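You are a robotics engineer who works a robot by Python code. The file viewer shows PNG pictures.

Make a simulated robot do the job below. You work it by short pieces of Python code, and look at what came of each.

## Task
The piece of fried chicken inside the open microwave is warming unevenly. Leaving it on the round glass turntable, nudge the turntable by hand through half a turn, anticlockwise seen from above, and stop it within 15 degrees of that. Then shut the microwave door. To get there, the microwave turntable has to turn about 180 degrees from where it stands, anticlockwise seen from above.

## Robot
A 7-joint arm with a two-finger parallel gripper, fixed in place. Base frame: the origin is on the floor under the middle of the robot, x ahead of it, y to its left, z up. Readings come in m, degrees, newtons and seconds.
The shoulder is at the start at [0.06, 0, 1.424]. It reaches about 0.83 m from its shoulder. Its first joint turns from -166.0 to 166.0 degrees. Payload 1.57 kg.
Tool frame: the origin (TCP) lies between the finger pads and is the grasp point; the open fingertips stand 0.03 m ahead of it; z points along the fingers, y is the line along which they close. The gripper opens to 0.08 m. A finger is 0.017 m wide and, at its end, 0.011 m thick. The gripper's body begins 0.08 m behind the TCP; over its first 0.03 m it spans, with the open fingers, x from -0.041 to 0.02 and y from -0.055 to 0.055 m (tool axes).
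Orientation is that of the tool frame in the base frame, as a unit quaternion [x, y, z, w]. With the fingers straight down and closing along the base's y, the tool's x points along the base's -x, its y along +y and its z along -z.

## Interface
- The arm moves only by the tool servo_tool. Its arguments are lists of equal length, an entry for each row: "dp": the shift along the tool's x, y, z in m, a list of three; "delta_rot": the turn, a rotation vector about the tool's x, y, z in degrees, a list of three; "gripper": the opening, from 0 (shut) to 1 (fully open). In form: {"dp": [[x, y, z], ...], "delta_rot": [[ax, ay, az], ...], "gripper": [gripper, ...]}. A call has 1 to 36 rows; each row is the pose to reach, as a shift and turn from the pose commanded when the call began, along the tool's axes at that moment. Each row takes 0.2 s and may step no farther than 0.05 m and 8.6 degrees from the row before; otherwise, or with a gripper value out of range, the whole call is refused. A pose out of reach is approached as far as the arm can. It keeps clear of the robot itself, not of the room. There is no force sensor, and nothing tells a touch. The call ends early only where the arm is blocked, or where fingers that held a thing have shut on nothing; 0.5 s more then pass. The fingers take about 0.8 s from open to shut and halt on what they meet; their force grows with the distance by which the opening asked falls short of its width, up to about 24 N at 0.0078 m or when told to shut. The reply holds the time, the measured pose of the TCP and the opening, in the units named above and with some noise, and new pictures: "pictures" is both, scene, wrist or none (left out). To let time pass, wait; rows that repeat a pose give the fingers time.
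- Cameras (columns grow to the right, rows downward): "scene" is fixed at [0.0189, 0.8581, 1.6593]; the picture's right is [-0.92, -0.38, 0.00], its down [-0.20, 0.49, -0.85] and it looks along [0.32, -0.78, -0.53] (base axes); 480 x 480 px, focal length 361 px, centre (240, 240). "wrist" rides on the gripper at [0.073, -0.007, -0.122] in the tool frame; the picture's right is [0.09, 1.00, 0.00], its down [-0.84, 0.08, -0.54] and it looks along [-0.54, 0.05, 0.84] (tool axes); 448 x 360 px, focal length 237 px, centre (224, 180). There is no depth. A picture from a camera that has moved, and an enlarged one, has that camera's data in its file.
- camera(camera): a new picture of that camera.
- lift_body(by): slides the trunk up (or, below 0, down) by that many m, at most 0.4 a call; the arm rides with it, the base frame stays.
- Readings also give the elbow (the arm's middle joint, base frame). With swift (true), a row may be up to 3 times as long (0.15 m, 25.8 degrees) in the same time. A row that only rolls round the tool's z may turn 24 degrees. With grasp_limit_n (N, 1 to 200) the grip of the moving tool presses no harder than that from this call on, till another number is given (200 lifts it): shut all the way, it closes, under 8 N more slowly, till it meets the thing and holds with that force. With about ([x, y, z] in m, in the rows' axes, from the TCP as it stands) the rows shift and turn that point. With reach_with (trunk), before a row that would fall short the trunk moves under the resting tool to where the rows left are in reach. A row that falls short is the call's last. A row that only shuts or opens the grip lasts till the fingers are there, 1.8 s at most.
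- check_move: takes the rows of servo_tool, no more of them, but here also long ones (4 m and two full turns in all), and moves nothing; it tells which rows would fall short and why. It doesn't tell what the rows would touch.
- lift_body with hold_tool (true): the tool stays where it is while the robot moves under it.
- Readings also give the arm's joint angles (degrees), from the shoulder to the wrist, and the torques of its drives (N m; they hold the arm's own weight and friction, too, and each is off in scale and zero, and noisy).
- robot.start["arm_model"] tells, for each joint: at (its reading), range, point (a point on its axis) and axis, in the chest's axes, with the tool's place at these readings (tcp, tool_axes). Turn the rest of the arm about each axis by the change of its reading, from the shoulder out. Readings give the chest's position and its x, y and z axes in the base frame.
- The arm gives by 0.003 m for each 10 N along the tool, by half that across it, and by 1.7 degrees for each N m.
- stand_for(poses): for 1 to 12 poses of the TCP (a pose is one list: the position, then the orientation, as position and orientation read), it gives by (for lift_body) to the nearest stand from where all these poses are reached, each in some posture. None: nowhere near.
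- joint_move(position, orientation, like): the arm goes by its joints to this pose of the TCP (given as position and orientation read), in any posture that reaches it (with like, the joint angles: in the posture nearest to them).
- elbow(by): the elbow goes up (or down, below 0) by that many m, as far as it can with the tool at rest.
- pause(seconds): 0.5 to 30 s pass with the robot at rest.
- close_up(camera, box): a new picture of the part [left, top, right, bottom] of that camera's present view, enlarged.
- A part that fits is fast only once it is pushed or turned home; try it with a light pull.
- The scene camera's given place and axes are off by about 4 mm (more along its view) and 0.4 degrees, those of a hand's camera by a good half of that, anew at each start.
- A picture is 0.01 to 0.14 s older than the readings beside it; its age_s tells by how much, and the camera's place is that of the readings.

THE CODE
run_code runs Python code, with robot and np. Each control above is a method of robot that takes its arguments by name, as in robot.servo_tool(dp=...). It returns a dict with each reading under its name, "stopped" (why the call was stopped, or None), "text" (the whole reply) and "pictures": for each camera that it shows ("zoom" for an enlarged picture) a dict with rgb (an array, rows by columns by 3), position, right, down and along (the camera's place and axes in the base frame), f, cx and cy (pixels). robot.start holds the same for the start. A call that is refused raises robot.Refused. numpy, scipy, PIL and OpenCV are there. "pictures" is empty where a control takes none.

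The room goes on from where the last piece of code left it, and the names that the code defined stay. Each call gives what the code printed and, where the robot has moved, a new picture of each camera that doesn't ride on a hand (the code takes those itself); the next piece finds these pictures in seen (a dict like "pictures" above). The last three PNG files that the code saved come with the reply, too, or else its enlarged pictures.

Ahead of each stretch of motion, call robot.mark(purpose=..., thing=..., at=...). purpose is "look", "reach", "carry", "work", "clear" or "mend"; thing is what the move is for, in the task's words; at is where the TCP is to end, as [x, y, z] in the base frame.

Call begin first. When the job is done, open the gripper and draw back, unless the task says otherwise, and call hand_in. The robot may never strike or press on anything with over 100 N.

Request:
begin()

```text
The code runs in /workdir/runs/start0.
clock: 0.0
position: [0.3379, -0.0081, 1.195]
orientation: [0.0, 1.0, -0.001, 0.0]
opening: 0.0799
joint angles: [70.0, 86.6, -89.5, 136.7, 88.0, -92.8, 66.7]
joint torques: [-0.21, 8.1, 4.93, -0.27, 0.13, 0.0, 0.03]
elbow: [0.1913, -0.2719, 1.4057]
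trunk travel left (down, up): [-0.799, 0.191]
chest position: [-0.0008, -0.0001, 1.424]
chest axes: [[1.0, 0.0, 0.0], [0.0, 1.0, 0.0], [0.0, 0.0, 1.0]]
at 0 s; pictures: scene
```

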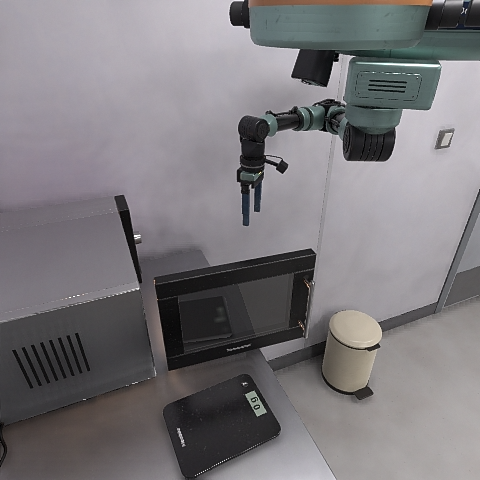

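```python
import json
print({k:v for k,v in robot.start.items() if k not in('pictures',)})
from PIL import Image
r=robot.camera(camera='wrist'); 
p=r['pictures']['wrist']; print({k:v for k,v in p.items() if k!='rgb'})
Image.fromarray(p['rgb']).resize((896,720)).save('w0.png')
r=robot.camera(camera='scene'); 
p=r['pictures']['scene']; print({k:v for k,v in p.items() if k!='rgb'})
Image.fromarray(p['rgb']).resize((960,960),Image.LANCZOS).save('s0.png')
r=robot.close_up(camera='scene',box=[0,160,330,480]); 
p=r['pictures']['zoom']; print({k:v for k,v in p.items() if k!='rgb'},p['rgb'].shape)
Image.fromarray(p['rgb']).save('z0.png')
```

```text
{'stopped': None, 'text': 'clock: 0.0\nposition: [0.3379, -0.0081, 1.195]\norientation: [0.0, 1.0, -0.001, 0.0]\nopening: 0.0799\njoint angles: [70.0, 86.6, -89.5, 136.7, 88.0, -92.8, 66.7]\njoint torques: [-0.21, 8.1, 4.93, -0.27, 0.13, 0.0, 0.03]\nelbow: [0.1913, -0.2719, 1.4057]\ntrunk travel left (down, up): [-0.799, 0.191]\nchest position: [-0.0008, -0.0001, 1.424]\nchest axes: [[1.0, 0.0, 0.0], [0.0, 1.0, 0.0], [0.0, 0.0, 1.0]]', 'clock': 0.0, 'position': [0.3379, -0.0081, 1.195], 'orientation': [0.0, 1.0, -0.001, 0.0], 'opening': 0.0799, 'joint angles': [70.0, 86.6, -89.5, 136.7, 88.0, -92.8, 66.7], 'joint torques': [-0.21, 8.1, 4.93, -0.27, 0.13, 0.0, 0.03], 'elbow': [0.1913, -0.2719, 1.4057], 'trunk travel left (down, up)': [-0.799, 0.191], 'chest position': [-0.0008, -0.0001, 1.424], 'chest axes': [[1.0, 0.0, 0.0], [0.0, 1.0, 0.0], [0.0, 0.0, 1.0]], 'arm_model': {'at': [70.04, 86.6, -89.49, 136.74, 88.02, -92.83, 66.66], 'range': [[-164.0, 164.0], [-66.0, 124.0], [-147.0, 147.0], [2.0, 147.0], [-164.0, 164.0], [-115.0, 115.0], [-172.0, 172.0]], 'point': [[0.06, 0.0, 0.09], [0.06, 0.0, 0.0], [0.0907, -0.0844, -0.0053], [0.1907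, -0.2712, -0.0175], [0.2564, -0.1951, -0.0138], [0.3372, -0.008, -0.0038], [0.3372, -0.0081, -0.0738]], 'axis': [[0.0, 0.0, -1.0], [-0.9399, -0.3413, 0.0], [0.3407, -0.9383, -0.0593], [0.0118, -0.0588, 0.9982], [0.396, 0.9169, 0.0493], [0.918, -0.3965, 0.0004], [0.0003, -0.0002, -1.0]], 'slides': [False, False, False, False, False, False, False], 'tcp': [0.3373, -0.0081, -0.2288], 'tool_axes': [[-1.0, 0.0004, -0.0003], [0.0004, 1.0, -0.0002], [0.0003, -0.0002, -1.0]]}}
{'position': array([ 0.2645, -0.0153,  1.3172]), 'right': array([-0.0926,  0.9957, -0.001 ]), 'down': array([0.8364, 0.0783, 0.5425]), 'along': array([ 0.5402,  0.0495, -0.8401]), 'f': 237.1, 'cx': 224.0, 'cy': 180.0, 'age_s': 0.113}
{'position': array([0.0189, 0.8581, 1.6593]), 'right': array([-0.9247, -0.3806,  0.    ]), 'down': array([-0.2014,  0.4892, -0.8486]), 'along': array([ 0.323 , -0.7847, -0.5291]), 'f': 361.1, 'cx': 240.0, 'cy': 240.0, 'age_s': 0.101}
{'position': array([0.0189, 0.8581, 1.6593]), 'right': array([-0.9247, -0.3806,  0.    ]), 'down': array([-0.2014,  0.4892, -0.8486]), 'along': array([ 0.323 , -0.7847, -0.5291]), 'f': 525.3, 'cx': 349.1, 'cy': 130.9, 'age_s': 0.101} (480, 480, 3)
at 0 s; pictures: w0.png, s0.png, z0.png
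```

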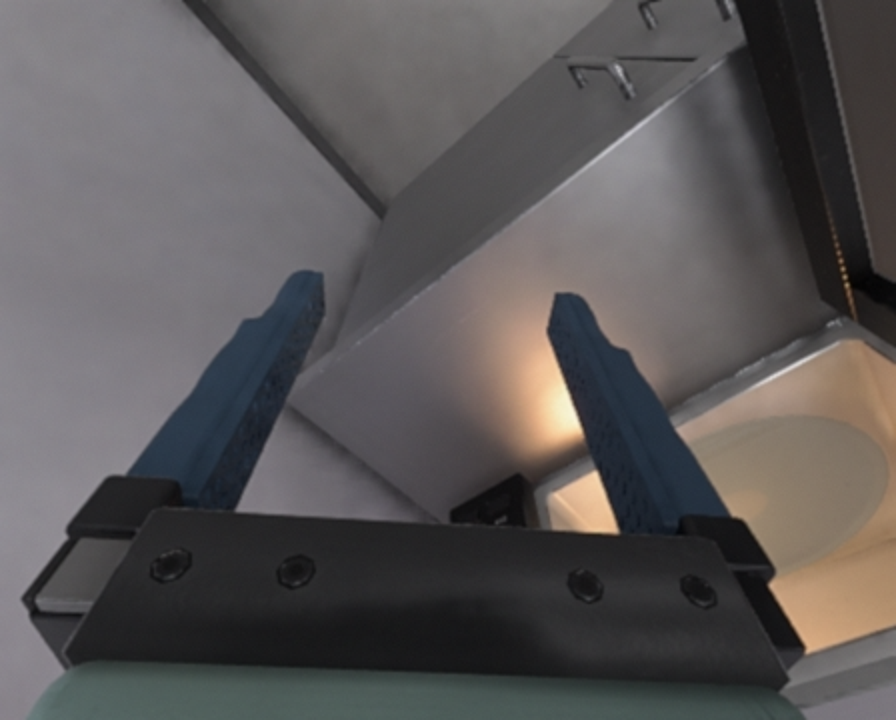

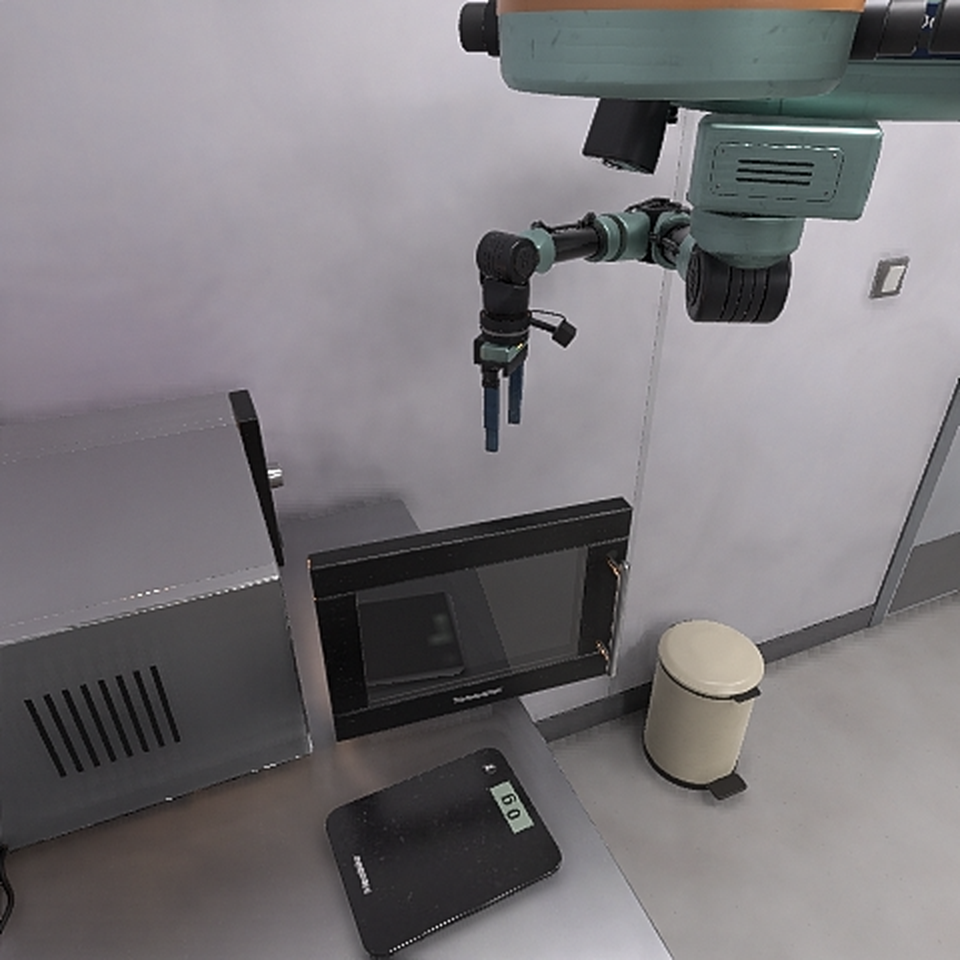

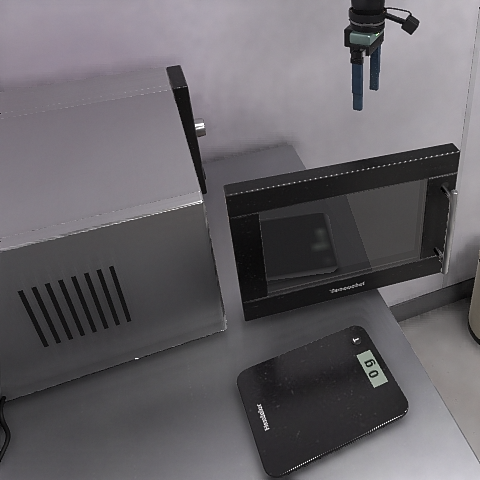

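```python
from scipy.spatial.transform import Rotation as Rot
def ray(p,u,v):
    d=p['along']+p['right']*(u-p['cx'])/p['f']+p['down']*(v-p['cy'])/p['f']
    return np.array(p['position']),d/np.linalg.norm(d)
def onz(p,u,v,z):
    o,d=ray(p,u,v); return o+d*(z-o[2])/d[2]
def proj(p,X):
    X=np.array(X)-p['position']; 
    M=np.array([p['right'],p['down'],p['along']]).T
    c=np.linalg.solve(M,X.T).T
    return np.stack([p['cx']+p['f']*c[...,0]/c[...,2],p['cy']+p['f']*c[...,1]/c[...,2]],-1)
def tri(*obs):
    A=np.zeros((3,3));b=np.zeros(3)
    rs=[ray(*o) for o in obs]
    for o,d in rs:
        M=np.eye(3)-np.outer(d,d);A+=M;b+=M@o
    X=np.linalg.solve(A,b)
    return X,[np.linalg.norm(np.cross(X-o,d)) for o,d in rs]
np.set_printoptions(precision=4,suppress=True)
W0=robot.camera(camera='wrist')['pictures']['wrist']; S0=robot.camera(camera='scene')['pictures']['scene']
def zoom(cam,box,name,scale=2):
    p=robot.close_up(camera=cam,box=box)['pictures']['zoom']
    h,w=p['rgb'].shape[:2]
    Image.fromarray(p['rgb']).resize((w*scale,h*scale),Image.LANCZOS).save(name)
    q=dict(p); q['f']=p['f']*scale;q['cx']=p['cx']*scale;q['cy']=p['cy']*scale
    print(name,p['rgb'].shape)
    return q
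Z1=zoom('wrist',[224,140,448,360],'z1.png')
Z2=zoom('scene',[80,180,280,380],'z2.png')
Z3=zoom('scene',[220,220,360,360],'z3.png')
print(tri((S0,156,375),(W0,422,160)))
print(tri((S0,201,250),(W0,147,197)))
```

```text
z1.png (360, 448, 3)
z2.png (480, 480, 3)
z3.png (480, 480, 3)
(array([0.4428, 0.3949, 0.8979]), [np.float64(0.006626180266908166), np.float64(0.006626180266908166)])
(array([ 0.6001, -0.1582,  0.8902]), [np.float64(0.00033311618017171067), np.float64(0.00033311618017163304)])
at 0 s; pictures: z1.png, z2.png, z3.png
```

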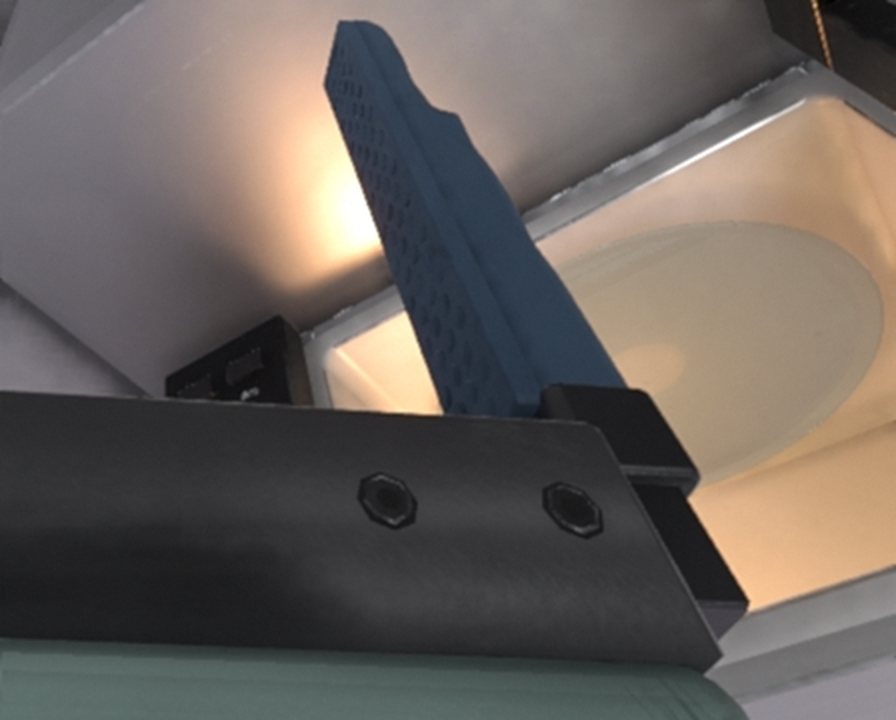

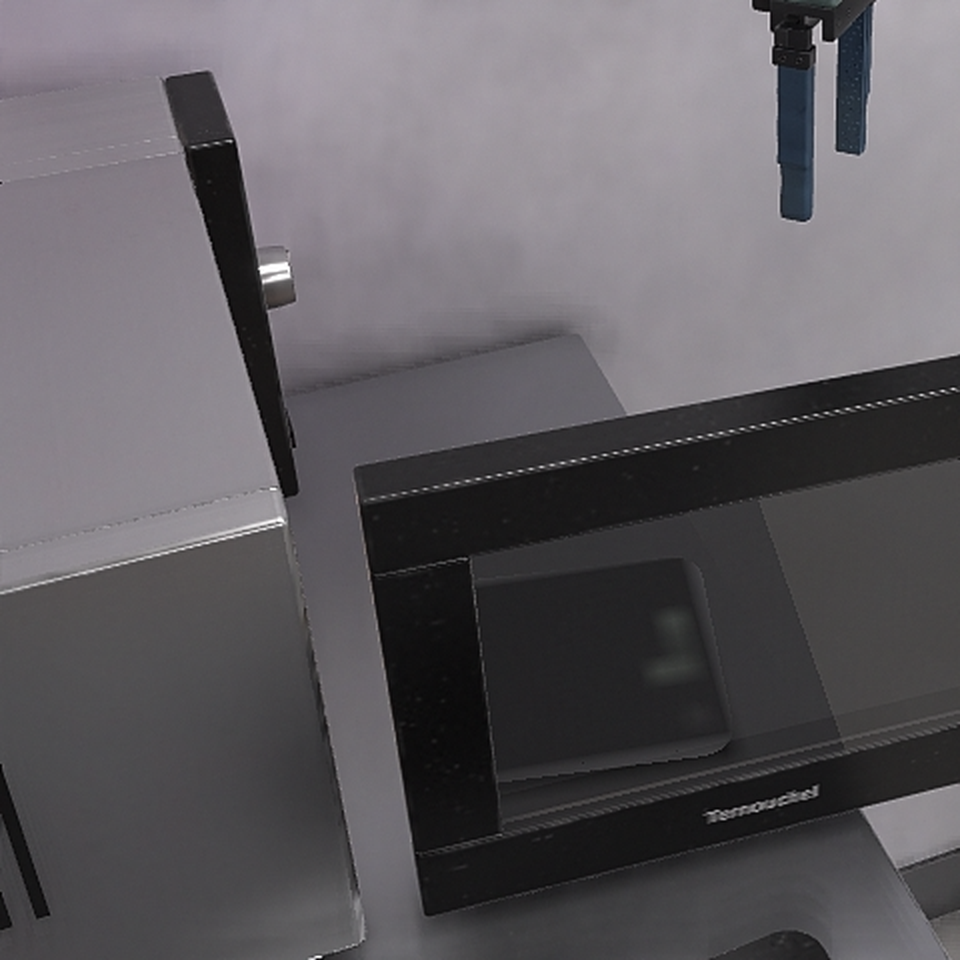

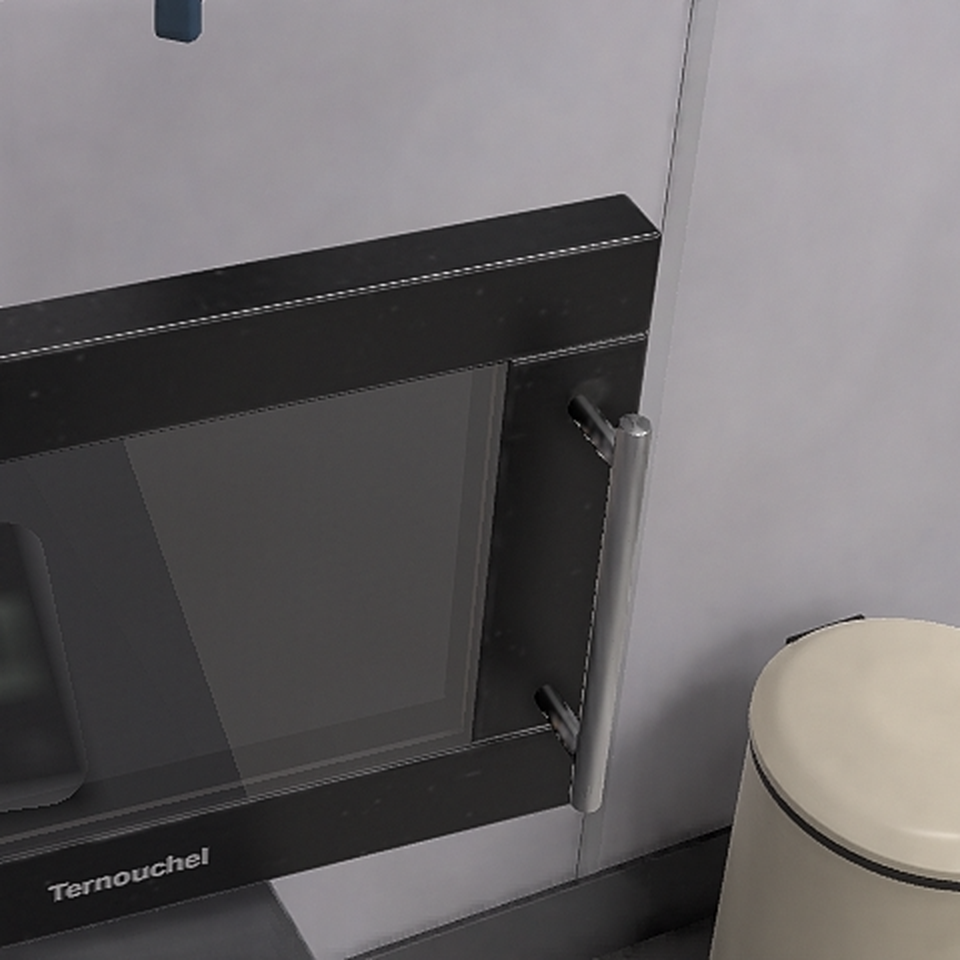

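```python
for z in (0.89,0.90):
    print('z',z)
    print('counter edge scene',onz(S0,201,250,z),onz(S0,336,479,z))
    print('counter edge wrist',onz(W0,150,191,z),onz(W0,370,22,z))
    print('mw bottom side',onz(S0,156,375,z),onz(S0,5,424,z))
    print('mw front bottom',onz(Z1,808,62,z),onz(Z1,303,333,z))
print('panel corner',tri((Z1,280,317),(Z2,298,493)))
print('mw corner',tri((Z1,808,62),(Z2,364,940)))
# vertical edges
def vert(p,u,v,xy):
    o,d=ray(p,u,v); t=((np.array(xy)-o[:2])@d[:2])/(d[:2]@d[:2]); X=o+t*d; return X
b=onz(Z2,364,940,0.9); print(b,vert(Z2,286,522,b[:2]))
b=onz(Z2,425,915,0.9); print('door hinge',b,vert(Z2,362,503,b[:2]))
for z in (1.14,1.16,1.18):
    print(z,'door top',onz(Z2,362,503,z),onz(Z2,355,467,z),onz(Z3,660,235,z),onz(Z3,626,195,z))
    print(z,'mw top',onz(Z2,286,522,z),onz(Z2,187,147,z),onz(Z2,165,77,z),onz(Z2,233,141,z),onz(Z2,211,71,z))
pts=[(560,265),(600,248),(650,232),(700,223),(750,221),(800,229),(850,253),(877,285),(884,320),(870,365),(830,413),(780,452),(730,475),(702,484)]
def circ(P):
    P=np.array(P)[:,:2];A=np.c_[2*P,np.ones(len(P))];s=np.linalg.lstsq(A,(P**2).sum(1),rcond=None)[0]
    r=np.sqrt(s[2]+s[0]**2+s[1]**2);return s[:2],r,np.std(np.linalg.norm(P-s[:2],axis=1))
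for z in (0.92,0.93,0.94,0.95):
    print(z,circ([onz(Z1,*q,z) for q in pts]),onz(Z1,645,372,z))
```

```text
z 0.89
counter edge scene [ 0.5998 -0.1582  0.89  ] [-0.0207  0.4617  0.89  ]
counter edge wrist [ 0.5833 -0.1504  0.89  ] [0.2381 0.2016 0.89  ]
mw bottom side [0.4396 0.3916 0.89  ] [0.6767 0.6279 0.89  ]
mw front bottom [0.4513 0.4028 0.89  ] [0.7175 0.1372 0.89  ]
z 0.9
counter edge scene [ 0.5923 -0.145   0.9   ] [-0.0202  0.4668  0.9   ]
counter edge wrist [ 0.5758 -0.1472  0.9   ] [0.2388 0.1965 0.9   ]
mw bottom side [0.4341 0.3976 0.9   ] [0.6682 0.6309 0.9   ]
mw front bottom [0.447 0.393 0.9  ] [0.7069 0.1336 0.9   ]
panel corner (array([0.68  , 0.1104, 0.907 ]), [np.float64(0.0029566382625917), np.float64(0.0029566382625918937)])
mw corner (array([0.4428, 0.3953, 0.8946]), [np.float64(0.005957903807544202), np.float64(0.005957903807544276)])
[0.4331 0.3998 0.9   ] [0.4327 0.3994 1.1776]
door hinge [0.4123 0.3745 0.9   ] [0.4114 0.3738 1.1754]
1.14 door top [0.4402 0.3383 1.14  ] [0.4589 0.3162 1.14  ] [0.1295 0.0775 1.14  ] [0.1474 0.0555 1.14  ]
1.14 mw top [0.465  0.3636 1.14  ] [0.7518 0.0715 1.14  ] [ 0.835 -0.01   1.14 ] [0.7294 0.053  1.14  ] [ 0.8114 -0.0306  1.14  ]
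1.16 door top [0.4239 0.3584 1.16  ] [0.4419 0.3371 1.16  ] [0.1252 0.1075 1.16  ] [0.1424 0.0864 1.16  ]
1.16 mw top [0.4478 0.3827 1.16  ] [0.7235 0.1018 1.16  ] [0.8035 0.0234 1.16  ] [0.702 0.084 1.16 ] [0.7808 0.0037 1.16  ]
1.18 door top [0.4077 0.3784 1.18  ] [0.425 0.358 1.18 ] [0.121  0.1376 1.18  ] [0.1375 0.1173 1.18  ]
1.18 mw top [0.4306 0.4017 1.18  ] [0.6953 0.1321 1.18  ] [0.7721 0.0568 1.18  ] [0.6747 0.115  1.18  ] [0.7503 0.0379 1.18  ]
0.92 (array([0.7142, 0.4041]), np.float64(0.1594803657294728), np.float64(0.0007276490394994145)) [0.7032 0.3937 0.92  ]
0.93 (array([0.7028, 0.3935]), np.float64(0.15546525078160314), np.float64(0.0007093295772763707)) [0.6921 0.3834 0.93  ]
0.94 (array([0.6915, 0.383 ]), np.float64(0.15145013583372866), np.float64(0.0006910101150533325)) [0.6811 0.3731 0.94  ]
0.95 (array([0.6802, 0.3724]), np.float64(0.14743502088585583), np.float64(0.0006726906528302853)) [0.67   0.3628 0.95  ]
at 0 s; pictures: none, as the robot has not moved
```

```python
from scipy.optimize import least_squares
am=robot.start['arm_model']
q0=np.array(am['at']);PT=np.array(am['point']);AX=np.array(am['axis']);AX/=np.linalg.norm(AX,axis=1)[:,None];RG=np.array(am['range'])
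TA=np.array(am['tool_axes']).T
def fk(q,cz=1.424):
    R=np.eye(3);t=np.array([-0.0008,-0.0001,cz]);pts=[];axs=[]
    for i in range(7):
        pts.append(R@PT[i]+t);axs.append(R@AX[i])
        Ri=Rot.from_rotvec(AX[i]*np.radians(q[i]-q0[i])).as_matrix()
        t=t+R@(PT[i]-Ri@PT[i]);R=R@Ri
    return R@np.array(am['tcp'])+t,R@TA,np.array(pts),np.array(axs)
s2=np.sqrt(.5)
M=np.array([[s2,-s2,0],[s2,s2,0],[0,0,1]]) # abz -> base
def B(p): return np.array(p)@M.T
def A(p): return np.array(p)@M
def ori(yaw,pitch,roll=0):
    # yaw from inward (deg, +left), pitch below the horizontal, camera on top at roll 0
    y=np.radians(yaw+45);p=np.radians(pitch)
    z=np.array([np.cos(y)*np.cos(p),np.sin(y)*np.cos(p),-np.sin(p)])
    x=np.array([np.cos(y)*np.sin(p),np.sin(y)*np.sin(p),np.cos(p)])
    return np.c_[x,np.cross(z,x),z]@Rot.from_euler('z',roll,degrees=True).as_matrix()
def ik(p,R,qi,cz,w=0.002,ez=None):
    def f(q):
        P,RR,pts,_=fk(q,cz)
        e=[(P-p)*10,Rot.from_matrix(RR@R.T).as_rotvec()*3,w*np.radians(q-qi)]
        if ez is not None:e.append([(pts[3][2]-ez)*0.3])
        return np.concatenate(e)
    s=least_squares(f,np.clip(qi,RG[:,0]+.1,RG[:,1]-.1),bounds=(RG[:,0],RG[:,1]))
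    return s.x,np.linalg.norm(s.fun[:6])
print('wall',A(onz(W0,95,0,0.0)),A(onz(W0,192,107,0.0)))
for cz in (1.424,1.3,1.25):
  for tip,yaw in (((0.55,-0.2,1.02),0),((0.76,-0.125,0.945),10),((0.67,-0.216,0.945),0),((0.76,-0.31,0.945),-10)):
    R=ori(yaw,30);p=B(tip)-0.03*R[:,2]
    for qi in ([20,80,-90,80,130,-30,130],[20,80,-90,80,-50,30,-40]):
        q,e=ik(p,R,np.array(qi,float),cz,ez=(cz+1.07)/2)
        pts=fk(q,cz)[2]
        print(cz,tip,q.round(0),round(e,3),A(pts[3]).round(3),A(pts[5]).round(3))
```

```text
wall [-0.2674 -0.5754  0.    ] [ 0.3484 -0.5717  0.    ]
1.424 (0.55, -0.2, 1.02) [  65.   24. -102.  101.   31.  -35.  172.] 0.001 [ 0.03  -0.164  1.148] [ 0.329 -0.2    1.148]
1.424 (0.55, -0.2, 1.02) [  55.   44. -111.  101. -164.   27.   29.] 0.001 [ 0.036 -0.246  1.202] [ 0.329 -0.2    1.148]
1.424 (0.76, -0.125, 0.945) [-27.  51. -39.  12. 117. -16.  87.] 0.2 [ 0.284 -0.099  1.254] [ 0.527 -0.156  1.084]
1.424 (0.76, -0.125, 0.945) [-25.  53. -66.  12. -31.  14. -99.] 0.199 [ 0.284 -0.099  1.254] [ 0.527 -0.156  1.084]
1.424 (0.67, -0.216, 0.945) [ 11.  40. -76.  52.  49. -10. 172.] 0.001 [ 0.176 -0.189  1.198] [ 0.449 -0.216  1.073]
1.424 (0.67, -0.216, 0.945) [  12.   47.  -92.   52. -164.    5.   40.] 0.0 [ 0.186 -0.21   1.219] [ 0.449 -0.216  1.073]
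1.424 (0.76, -0.31, 0.945) [-18.  52. -28.  12.  93.  -9. 107.] 0.498 [ 0.274 -0.146  1.262] [ 0.506 -0.25   1.1  ]
1.424 (0.76, -0.31, 0.945) [-14.  56. -72.  12. -28.   6. -91.] 0.498 [ 0.274 -0.146  1.262] [ 0.506 -0.25   1.1  ]
1.3 (0.55, -0.2, 1.02) [ 51.  19. -77. 118.  30. -61. 172.] 0.001 [ 0.061 -0.15   1.019] [ 0.329 -0.2    1.148]
1.3 (0.55, -0.2, 1.02) [  48.   69. -107.  118. -160.   37.   52.] 0.0 [ 0.055 -0.32   1.184] [ 0.329 -0.2    1.148]
1.3 (0.76, -0.125, 0.945) [  -7.   79. -123.   53.  164.    5.  120.] 0.001 [ 0.287 -0.202  1.228] [ 0.543 -0.163  1.073]
1.3 (0.76, -0.125, 0.945) [  -2.   68. -100.   53. -127.   10.   27.] 0.0 [ 0.266 -0.207  1.184] [ 0.543 -0.163  1.072]
1.3 (0.67, -0.216, 0.945) [  12.   86. -129.   80.  164.   21.  123.] 0.002 [ 0.223 -0.28   1.261] [ 0.449 -0.216  1.072]
1.3 (0.67, -0.216, 0.945) [  22.   68. -106.   80. -164.   21.   62.] 0.0 [ 0.175 -0.284  1.178] [ 0.449 -0.216  1.073]
1.3 (0.76, -0.31, 0.945) [  -7.   75. -123.   29.  120.   -1.  172.] 0.001 [ 0.283 -0.197  1.207] [ 0.543 -0.272  1.073]
1.3 (0.76, -0.31, 0.945) [  -5.   68.  -95.   29. -103.    9.    6.] 0.0 [ 0.273 -0.198  1.185] [ 0.543 -0.272  1.072]
1.25 (0.55, -0.2, 1.02) [  25.  119. -134.  122.  164.   34.  138.] 0.005 [ 0.156 -0.29   1.378] [ 0.329 -0.2    1.147]
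1.25 (0.55, -0.2, 1.02) [  48.   74. -101.  122. -152.   42.   50.] 0.0 [ 0.057 -0.329  1.16 ] [ 0.329 -0.2    1.148]
1.25 (0.76, -0.125, 0.945) [  -7.   91. -131.   62.  164.    7.  132.] 0.001 [ 0.292 -0.209  1.234] [ 0.543 -0.163  1.072]
1.25 (0.76, -0.125, 0.945) [   1.   73.  -99.   62. -129.   16.   31.] 0.0 [ 0.261 -0.228  1.159] [ 0.543 -0.163  1.072]
1.25 (0.67, -0.216, 0.945) [   9.   99. -136.   87.  164.   23.  136.] 0.003 [ 0.234 -0.272  1.276] [ 0.449 -0.216  1.072]
1.25 (0.67, -0.216, 0.945) [  24.   74. -105.   87. -156.   25.   59.] 0.0 [ 0.172 -0.298  1.159] [ 0.449 -0.216  1.073]
1.25 (0.76, -0.31, 0.945) [  -6.   89. -141.   44.  164.    4.  148.] 0.001 [ 0.287 -0.216  1.222] [ 0.543 -0.272  1.073]
1.25 (0.76, -0.31, 0.945) [   3.   73.  -96.   44. -125.   16.   31.] 0.0 [ 0.256 -0.234  1.16 ] [ 0.543 -0.272  1.072]
at 0 s; pictures: none, as the robot has not moved
```

```python
def ona(p,u,v,a):
    o,d=ray(p,u,v);o=A(o);d=A(d);return o+d*(a-o[0])/d[0]
for a in (0.588,0.595):
  for uv in ((750,608),(895,565),(808,97),(535,242),(328,350),(895,140),(770,719),(895,672)):
    print(a,uv,ona(Z1,*uv,a))
def rows(poses,P0,R0,g):
    dp=[(R0.T@(p-P0)).tolist() for p,R in poses]
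    dr=[Rot.from_matrix(R0.T@R).as_rotvec(degrees=True).tolist() for p,R in poses]
    gs=list(g) if np.ndim(g) else [g]*len(poses)
    return dict(dp=dp,delta_rot=dr,gripper=[float(x) for x in gs])
def steps(poses,P0,R0):
    L=[(P0,R0)]+list(poses)
    return max(np.linalg.norm(L[i+1][0]-L[i][0]) for i in range(len(poses))),max(np.degrees(Rot.from_matrix(L[i][1].T@L[i+1][1]).magnitude()) for i in range(len(poses)))
def ease(n,k=0.15):
    t=(np.arange(n)+.5)/n; v=np.minimum(1,np.minimum(t,1-t)/k+0.1); return np.cumsum(v)/v.sum()
def tp(tip,yaw,pitch,roll=0):
    R=ori(yaw,pitch,roll);return B(tip)-0.03*R[:,2],R
Pc=np.array(robot.start['position']);Rc=Rot.from_quat(robot.start['orientation']).as_matrix()
dz=-0.18
tip0=A(Pc+0.03*Rc[:,2])+[0,0,dz]; tip1=np.array([0.56,-0.19,1.02])
path=[tp(tip0+(tip1-tip0)*s,0,90-58*s,225-220*s) for s in ease(33)]
print(steps(path,Pc+[0,0,dz],Rc))
q=q0.copy()
for p,R in path[::2]:
    q,e=ik(p,R,q,1.424+dz);pts=fk(q,1.424+dz)[2];print(q.round(0),round(e,3),A(pts[3]).round(3),A(pts[5]).round(3))
print(robot.check_move(**rows(path,Pc+[0,0,dz],Rc,1))['text'])
```

```text
0.588 (750, 608) [ 0.588  -0.2278  1.1562]
0.588 (895, 565) [ 0.588  -0.1743  1.1569]
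0.588 (808, 97) [ 0.588  -0.0563  0.9299]
0.588 (535, 242) [ 0.588  -0.2255  0.932 ]
0.588 (328, 350) [ 0.588  -0.3853  0.9323]
0.588 (895, 140) [ 0.588  -0.0484  0.9825]
0.588 (770, 719) [ 0.588  -0.2421  1.1914]
0.588 (895, 672) [ 0.588  -0.1964  1.1876]
0.595 (750, 608) [ 0.595  -0.2283  1.1534]
0.595 (895, 565) [ 0.595  -0.1739  1.1542]
0.595 (808, 97) [ 0.595  -0.0538  0.9233]
0.595 (535, 242) [ 0.595  -0.226   0.9254]
0.595 (328, 350) [ 0.595  -0.3884  0.9258]
0.595 (895, 140) [ 0.595  -0.0458  0.9768]
0.595 (770, 719) [ 0.595  -0.2429  1.1892]
0.595 (895, 672) [ 0.595  -0.1964  1.1854]
(np.float64(0.010799953807624888), np.float64(7.836308884071516))
[ 70.  86. -89. 136.  88. -93.  65.] 0.0 [-0.056 -0.327  1.226] [ 0.234 -0.244  1.24 ]
[ 69.  86. -89. 136.  87. -91.  58.] 0.0 [-0.053 -0.328  1.224] [ 0.236 -0.242  1.241]
[ 68.  85. -89. 136.  86. -89.  45.] 0.0 [-0.047 -0.329  1.221] [ 0.24  -0.239  1.242]
[ 66.  85. -88. 136.  84. -86.  31.] 0.0 [-0.04  -0.331  1.218] [ 0.245 -0.235  1.242]
[ 65.  85. -88. 136.  81. -82.  17.] 0.0 [-0.032 -0.333  1.216] [ 0.25  -0.231  1.241]
[ 64.  84. -89. 135.  79. -79.   4.] 0.0 [-0.025 -0.335  1.215] [ 0.256 -0.228  1.238]
[ 62.  85. -90. 135.  76. -75. -10.] 0.0 [-0.018 -0.336  1.216] [ 0.262 -0.224  1.235]
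[ 61.  85. -91. 134.  73. -70. -23.] 0.0 [-0.009 -0.338  1.217] [ 0.268 -0.22   1.23 ]
[ 59.  86. -92. 134.  69. -65. -36.] 0.0 [-0.   -0.34  1.22] [ 0.275 -0.216  1.224]
[ 57.  87. -94. 133.  65. -60. -48.] 0.0 [ 0.01  -0.341  1.225] [ 0.282 -0.213  1.217]
[ 55.  88. -96. 132.  61. -55. -59.] 0.0 [ 0.021 -0.342  1.231] [ 0.29  -0.209  1.209]
[ 52.  90. -99. 130.  55. -50. -69.] 0.0 [ 0.034 -0.343  1.238] [ 0.299 -0.205  1.2  ]
[  49.   91. -102.  128.   49.  -45.  -78.] 0.0 [ 0.049 -0.343  1.245] [ 0.309 -0.201  1.19 ]
[  46.   93. -104.  126.   41.  -41.  -85.] 0.0 [ 0.065 -0.343  1.25 ] [ 0.32  -0.197  1.179]
[  43.   93. -107.  124.   32.  -38.  -92.] 0.0 [ 0.082 -0.341  1.252] [ 0.331 -0.194  1.168]
[  40.   93. -108.  122.   26.  -37.  -97.] 0.0 [ 0.094 -0.339  1.252] [ 0.34  -0.191  1.159]
[  39.   93. -109.  121.   23.  -36.  -99.] 0.0 [ 0.099 -0.338  1.252] [ 0.344 -0.19   1.155]
every row is in reach
at 0 s; pictures: scene
```

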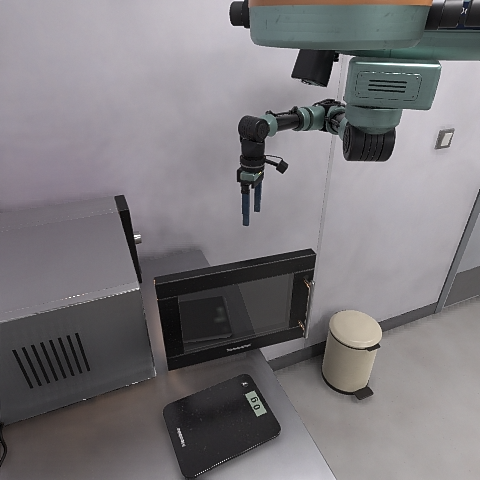

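```python
robot.mark(purpose='reach',thing='turntable',at=path[-1][0].tolist())
r=robot.lift_body(by=dz);print(r['text'])
Pc=Pc+[0,0,dz]
W1=robot.camera(camera='wrist')['pictures']['wrist']
def save(p,name,s=2):
    h,w=p['rgb'].shape[:2];Image.fromarray(p['rgb']).resize((w*s,h*s),Image.LANCZOS).save(name)
save(W1,'w1.png')
g=np.clip(np.linspace(1.3,-0.3,len(path)),0,1)
c=robot.check_move(**rows(path,Pc,Rc,g));print(c['text'])
LOG=[]
def go(poses,g=0,**kw):
    global Pc,Rc
    r=robot.servo_tool(**rows(poses,Pc,Rc,g),**kw)
    Pm=np.array(r['position']);Rm=Rot.from_quat(r['orientation']).as_matrix()
    e=Pm-poses[-1][0];er=Rot.from_matrix(poses[-1][1].T@Rm).as_rotvec(degrees=True)
    if r['stopped']: Pc,Rc=Pm,Rm;print('STOPPED',r['text'])
    else: Pc,Rc=poses[-1]
    print('t',r['clock'],'tip',A(Pm+0.03*Rm[:,2]),'err mm',(A(e)*1000).round(1),'rot',er.round(2),'open',r['opening'],'\n  q',r['joint angles'],'\n  tau',r['joint torques'],'elbow',A(r['elbow']).round(3),'cz',r['chest position'][2])
    LOG.append(r);return r
if 'every row is in reach' in c['text']:
    r=go(path,g)
    W2=robot.camera(camera='wrist')['pictures']['wrist'];save(W2,'w2.png')
```

```text
clock: 2.7
position: [0.3367, -0.0076, 1.0155]
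orientation: [0.0, 1.0, -0.001, 0.0]
opening: 0.0799
joint angles: [70.1, 86.5, -89.6, 136.7, 87.9, -92.9, 66.6]
joint torques: [0.07, 7.52, 4.7, -0.34, -0.01, 0.08, 0.02]
elbow: [0.1903, -0.2703, 1.2259]
trunk travel left (down, up): [-0.619, 0.371]
chest position: [0.0005, -0.0001, 1.2446]
chest axes: [[1.0, 0.0, 0.0001], [0.0, 1.0, 0.0], [-0.0001, 0.0, 1.0]]
every row is in reach
t 9.6 tip [ 0.5609 -0.1901  1.0206] err mm [0.9 0.  0.6] rot [-0.11 -0.04  0.25] open 0.0 
  q [40.1, 91.9, -108.2, 121.3, 23.6, -36.9, -100.6] 
  tau [-0.16, 9.23, 6.22, 0.02, -0.69, 0.18, 0.03] elbow [ 0.099 -0.339  1.243] cz 1.2441
at 10 s; pictures: scene, w1.png, w2.png
```

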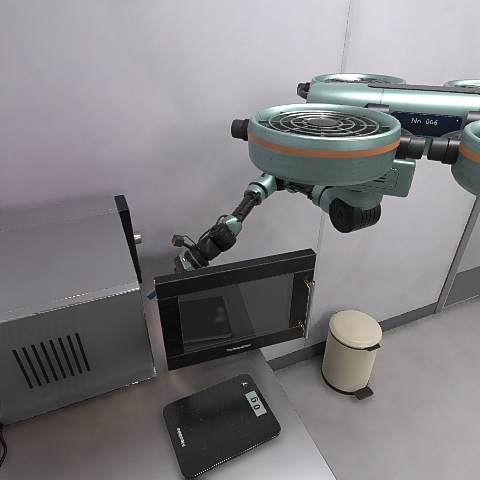

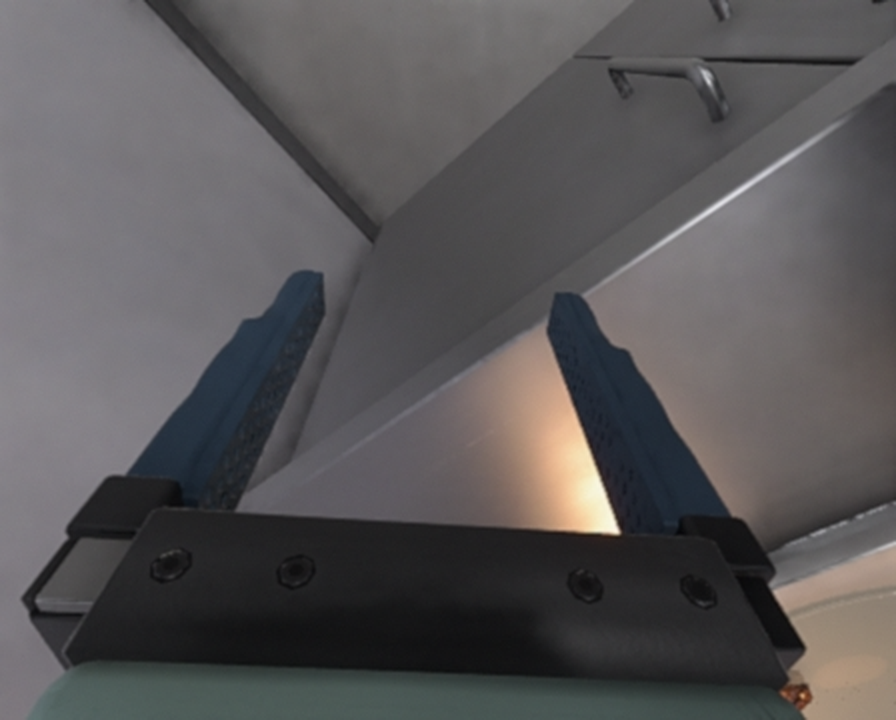

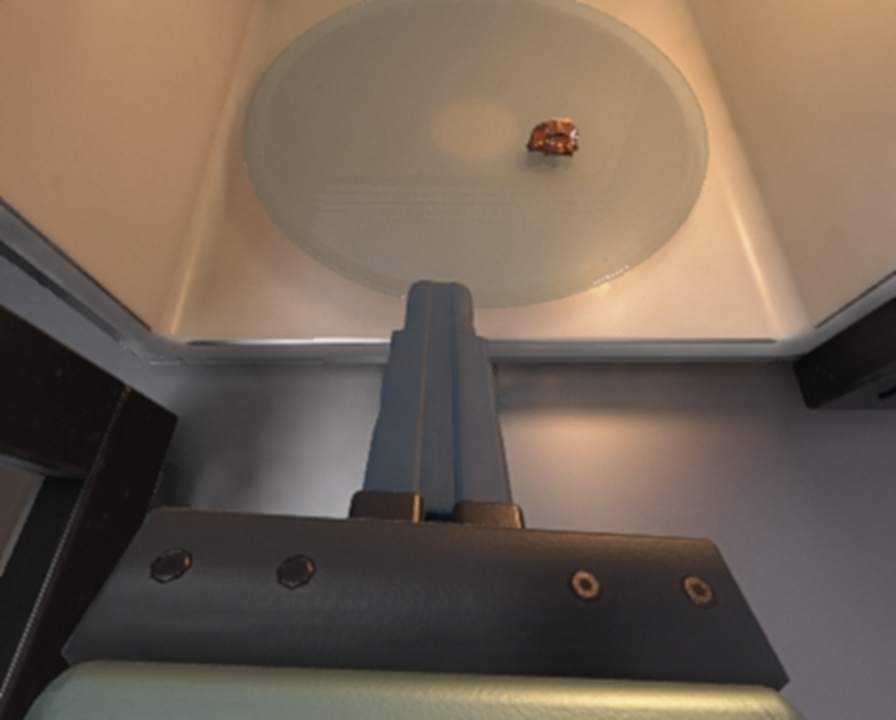

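```python
Z4=zoom('wrist',[115,0,365,200],'z4.png')
Z5=zoom('wrist',[205,25,305,105],'z5.png')
Z6=zoom('wrist',[240,80,360,176],'z6.png')
```

```text
z4.png (360, 448, 3)
z5.png (360, 448, 3)
z6.png (360, 448, 3)
at 10 s; pictures: z4.png, z5.png, z6.png
```

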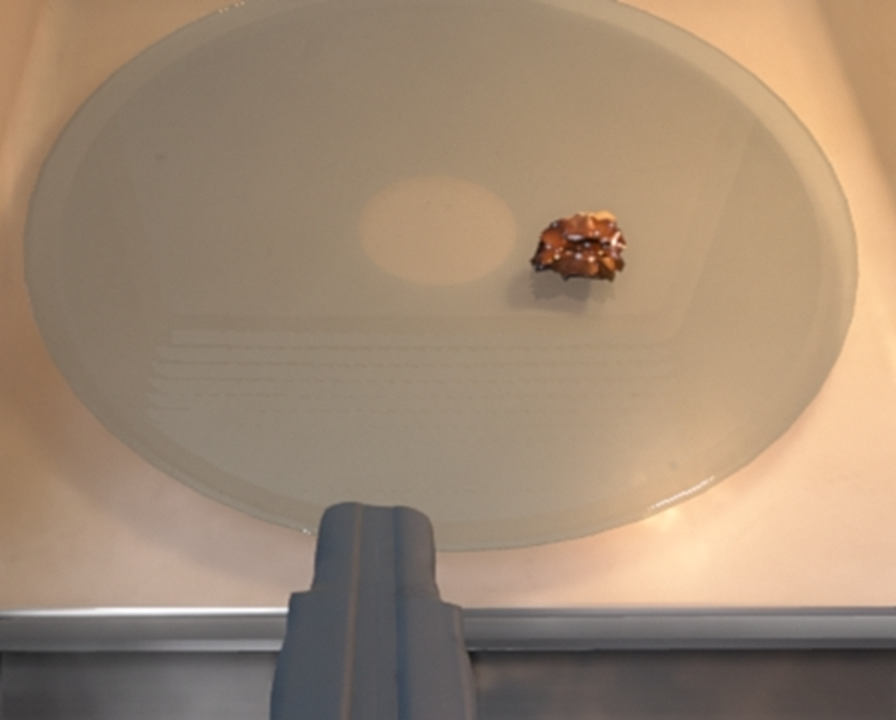

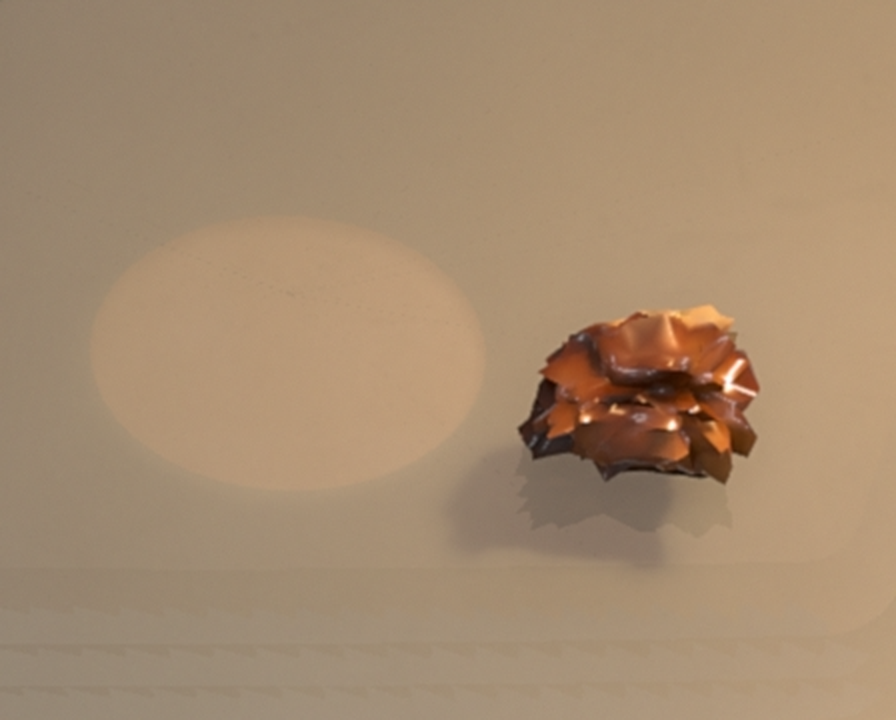

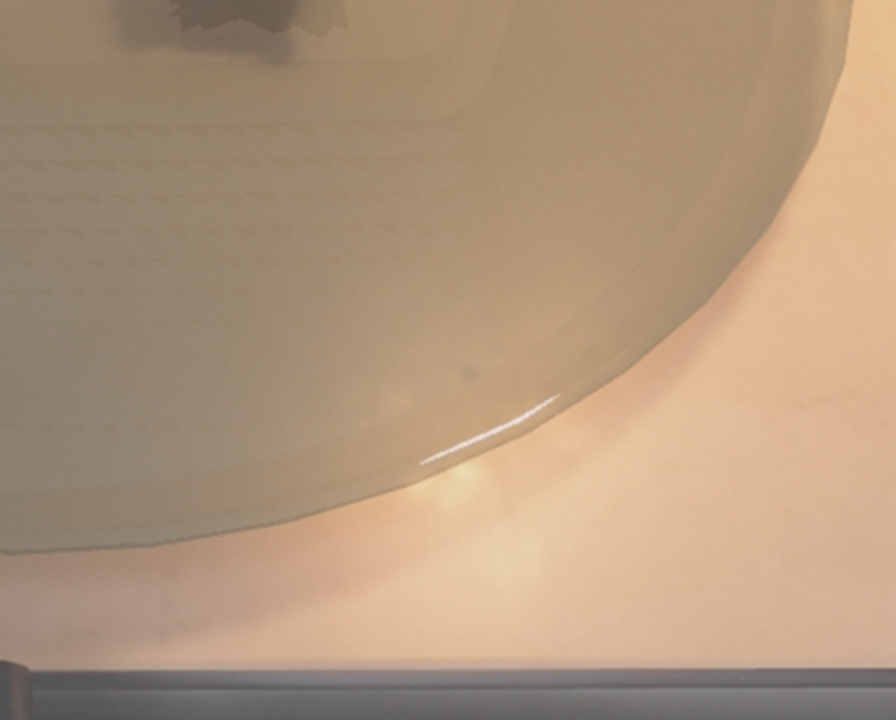

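```python
from scipy.ndimage import map_coordinates,gaussian_filter,gaussian_filter1d
import cv2
pts4=[(190,19),(100,88),(45,165),(24,255),(42,335),(100,420),(200,493),(300,535),(470,551),(560,543),(650,516),(750,458),(820,380),(857,270),(835,185),(770,100),(700,45),(620,3)]
hub=[(91,352),(120,285),(190,234),(280,214),(380,232),(455,285),(485,355),(460,425),(385,475),(295,491),(200,474),(120,420)]
for z in (0.93,0.935,0.94,0.945,0.95,0.955,0.96):
    print(z,circ([A(onz(Z1,*q,z)) for q in pts_]) if (pts_:=[(560,265),(600,248),(650,232),(700,223),(750,221),(800,229),(850,253),(877,285),(884,320),(870,365),(830,413),(780,452),(730,475),(702,484)]) else 0,circ([A(onz(Z4,*q,z)) for q in pts4]),circ([A(onz(Z5,*q,z)) for q in hub])[:2],A(onz(Z1,645,372,z)))
print('chicken',[A(onz(Z5,640,400,z)) for z in (0.945,0.95,0.955)])
X,e=tri((Z5,640,400),(W1,396,348));print(A(X),e)
X,e=tri((Z1,808,97),(W2,85,170));print(A(X),e)
X,e=tri((Z1,280,317),(W2,403.5,203.5));print(A(X),e)
X,e=tri((Z2,298,493),(W2,403.5,203.5));print(A(X),e)
```

```text
0.93 (array([ 0.7752, -0.2187]), np.float64(0.15546525078160445), np.float64(0.000709329577276373)) (array([ 0.7744, -0.2088]), np.float64(0.16296949592591928), np.float64(0.0013965346109250717)) (array([ 0.7597, -0.2095]), np.float64(0.03097037744361552)) [ 0.7605 -0.2183  0.93  ]
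0.935 (array([ 0.7675, -0.2184]), np.float64(0.15345769330766484), np.float64(0.0007001698461648327)) (array([ 0.7679, -0.2084]), np.float64(0.1594692919756199), np.float64(0.0013665403108622585)) (array([ 0.7534, -0.2091]), np.float64(0.03030520610676974)) [ 0.753 -0.218  0.935]
0.94 (array([ 0.7598, -0.2182]), np.float64(0.15145013583373182), np.float64(0.0006910101150533152)) (array([ 0.7613, -0.2081]), np.float64(0.15596908802532472), np.float64(0.0013365460107994484)) (array([ 0.7472, -0.2087]), np.float64(0.029640034769919263)) [ 0.7455 -0.2178  0.94  ]
0.945 (array([ 0.752 , -0.2179]), np.float64(0.14944257835979513), np.float64(0.0006818503839417975)) (array([ 0.7547, -0.2077]), np.float64(0.15246888407502276), np.float64(0.0013065517107366115)) (array([ 0.7409, -0.2083]), np.float64(0.02897486343307957)) [ 0.7379 -0.2175  0.945 ]
0.95 (array([ 0.7443, -0.2176]), np.float64(0.14743502088585944), np.float64(0.0006726906528302731)) (array([ 0.7482, -0.2073]), np.float64(0.148968680124723), np.float64(0.001276557410673769)) (array([ 0.7347, -0.2079]), np.float64(0.028309692096229723)) [ 0.7304 -0.2172  0.95  ]
0.955 (array([ 0.7366, -0.2174]), np.float64(0.14542746341192245), np.float64(0.0006635309217187351)) (array([ 0.7416, -0.2069]), np.float64(0.1454684761744271), np.float64(0.0012465631106109672)) (array([ 0.7284, -0.2075]), np.float64(0.027644520759383687)) [ 0.7228 -0.217   0.955 ]
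0.96 (array([ 0.7288, -0.2171]), np.float64(0.14341990593798754), np.float64(0.000654371190607191)) (array([ 0.735 , -0.2065]), np.float64(0.14196827222412767), np.float64(0.001216568810548139)) (array([ 0.7222, -0.2071]), np.float64(0.0269793494225281)) [ 0.7153 -0.2167  0.96  ]
chicken [array([ 0.7302, -0.259 ,  0.945 ]), array([ 0.7242, -0.2574,  0.95  ]), array([ 0.7182, -0.2559,  0.955 ])]
[ 0.7266 -0.263   0.9492] [np.float64(0.005073452481939228), np.float64(0.005073452481939172)]
[ 0.576  -0.0566  0.948 ] [np.float64(0.006875295394092874), np.float64(0.0068752953940929545)]
[ 0.5639 -0.4045  0.9014] [np.float64(0.0037080275741692864), np.float64(0.003708027574169545)]
[ 0.5581 -0.3918  0.9119] [np.float64(9.529523878723807e-05), np.float64(9.529523878713339e-05)]
at 10 s; pictures: none, as the robot has not moved
```

```python
Z7=zoom('scene',[140,190,260,310],'z7.png')
im=np.array(Image.open('z7.png'))
for X in (W2['position'],Pc,Pc+0.03*Rc[:,2],Pc-0.08*Rc[:,2],Pc-0.155*Rc[:,2],Pc-0.225*Rc[:,2]):
    u=proj(Z7,X);cv2.circle(im,tuple(int(x) for x in u),4,(255,0,0),-1);print(u)
Image.fromarray(im).save('z7.png')
print(A(W2['position']))
```

```text
z7.png (480, 480, 3)
[294.6653 423.1547]
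[138.4225 783.6753]
[ 68.6473 839.1584]
[324.5627 635.6622]
[499.1655 496.8233]
[662.2123 367.1733]
[ 0.4687 -0.191   1.1628]
at 10 s; pictures: z7.png
```

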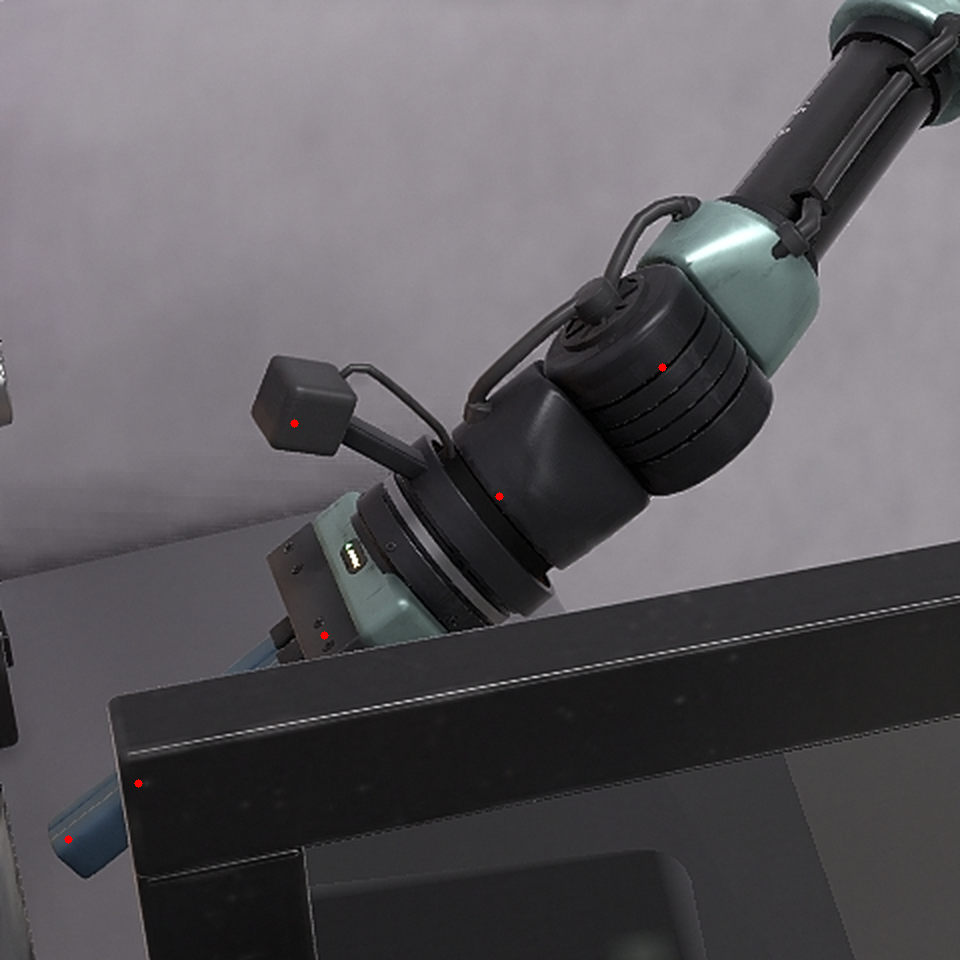

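```python
def lin(a,b,n,k=0.25):
    a=np.array(a,float);b=np.array(b,float)
    return [tp((v:=a+(b-a)*s)[:3],*v[3:]) for s in ease(n,k)]
cur=[0.56,-0.19,1.02,0,32,5]; nxt=[0.645,-0.158,0.976,5,30,2]
path=lin(cur,nxt,8)
robot.mark(purpose='reach',thing='turntable',at=path[-1][0].tolist())
c=robot.check_move(**rows(path,Pc,Rc,0));print(c['text'])
if 'every row is in reach' in c['text']:
    r=go(path,0);cur=nxt
    W3=robot.camera(camera='wrist')['pictures']['wrist'];save(W3,'w3.png')
    Z8=zoom('scene',[100,220,220,340],'z8.png')
```

```text
every row is in reach
t 11.6 tip [ 0.6444 -0.1574  0.9768] err mm [-0.7  0.6  0.7] rot [0.08 0.17 0.18] open 0.0 
  q [24.4, 84.6, -110.5, 100.9, 18.4, -28.4, -103.6] 
  tau [0.41, 11.1, 6.82, 0.44, -0.58, 0.12, 0.05] elbow [ 0.173 -0.312  1.206] cz 1.2441
z8.png (480, 480, 3)
at 12 s; pictures: scene, w3.png, z8.png
```

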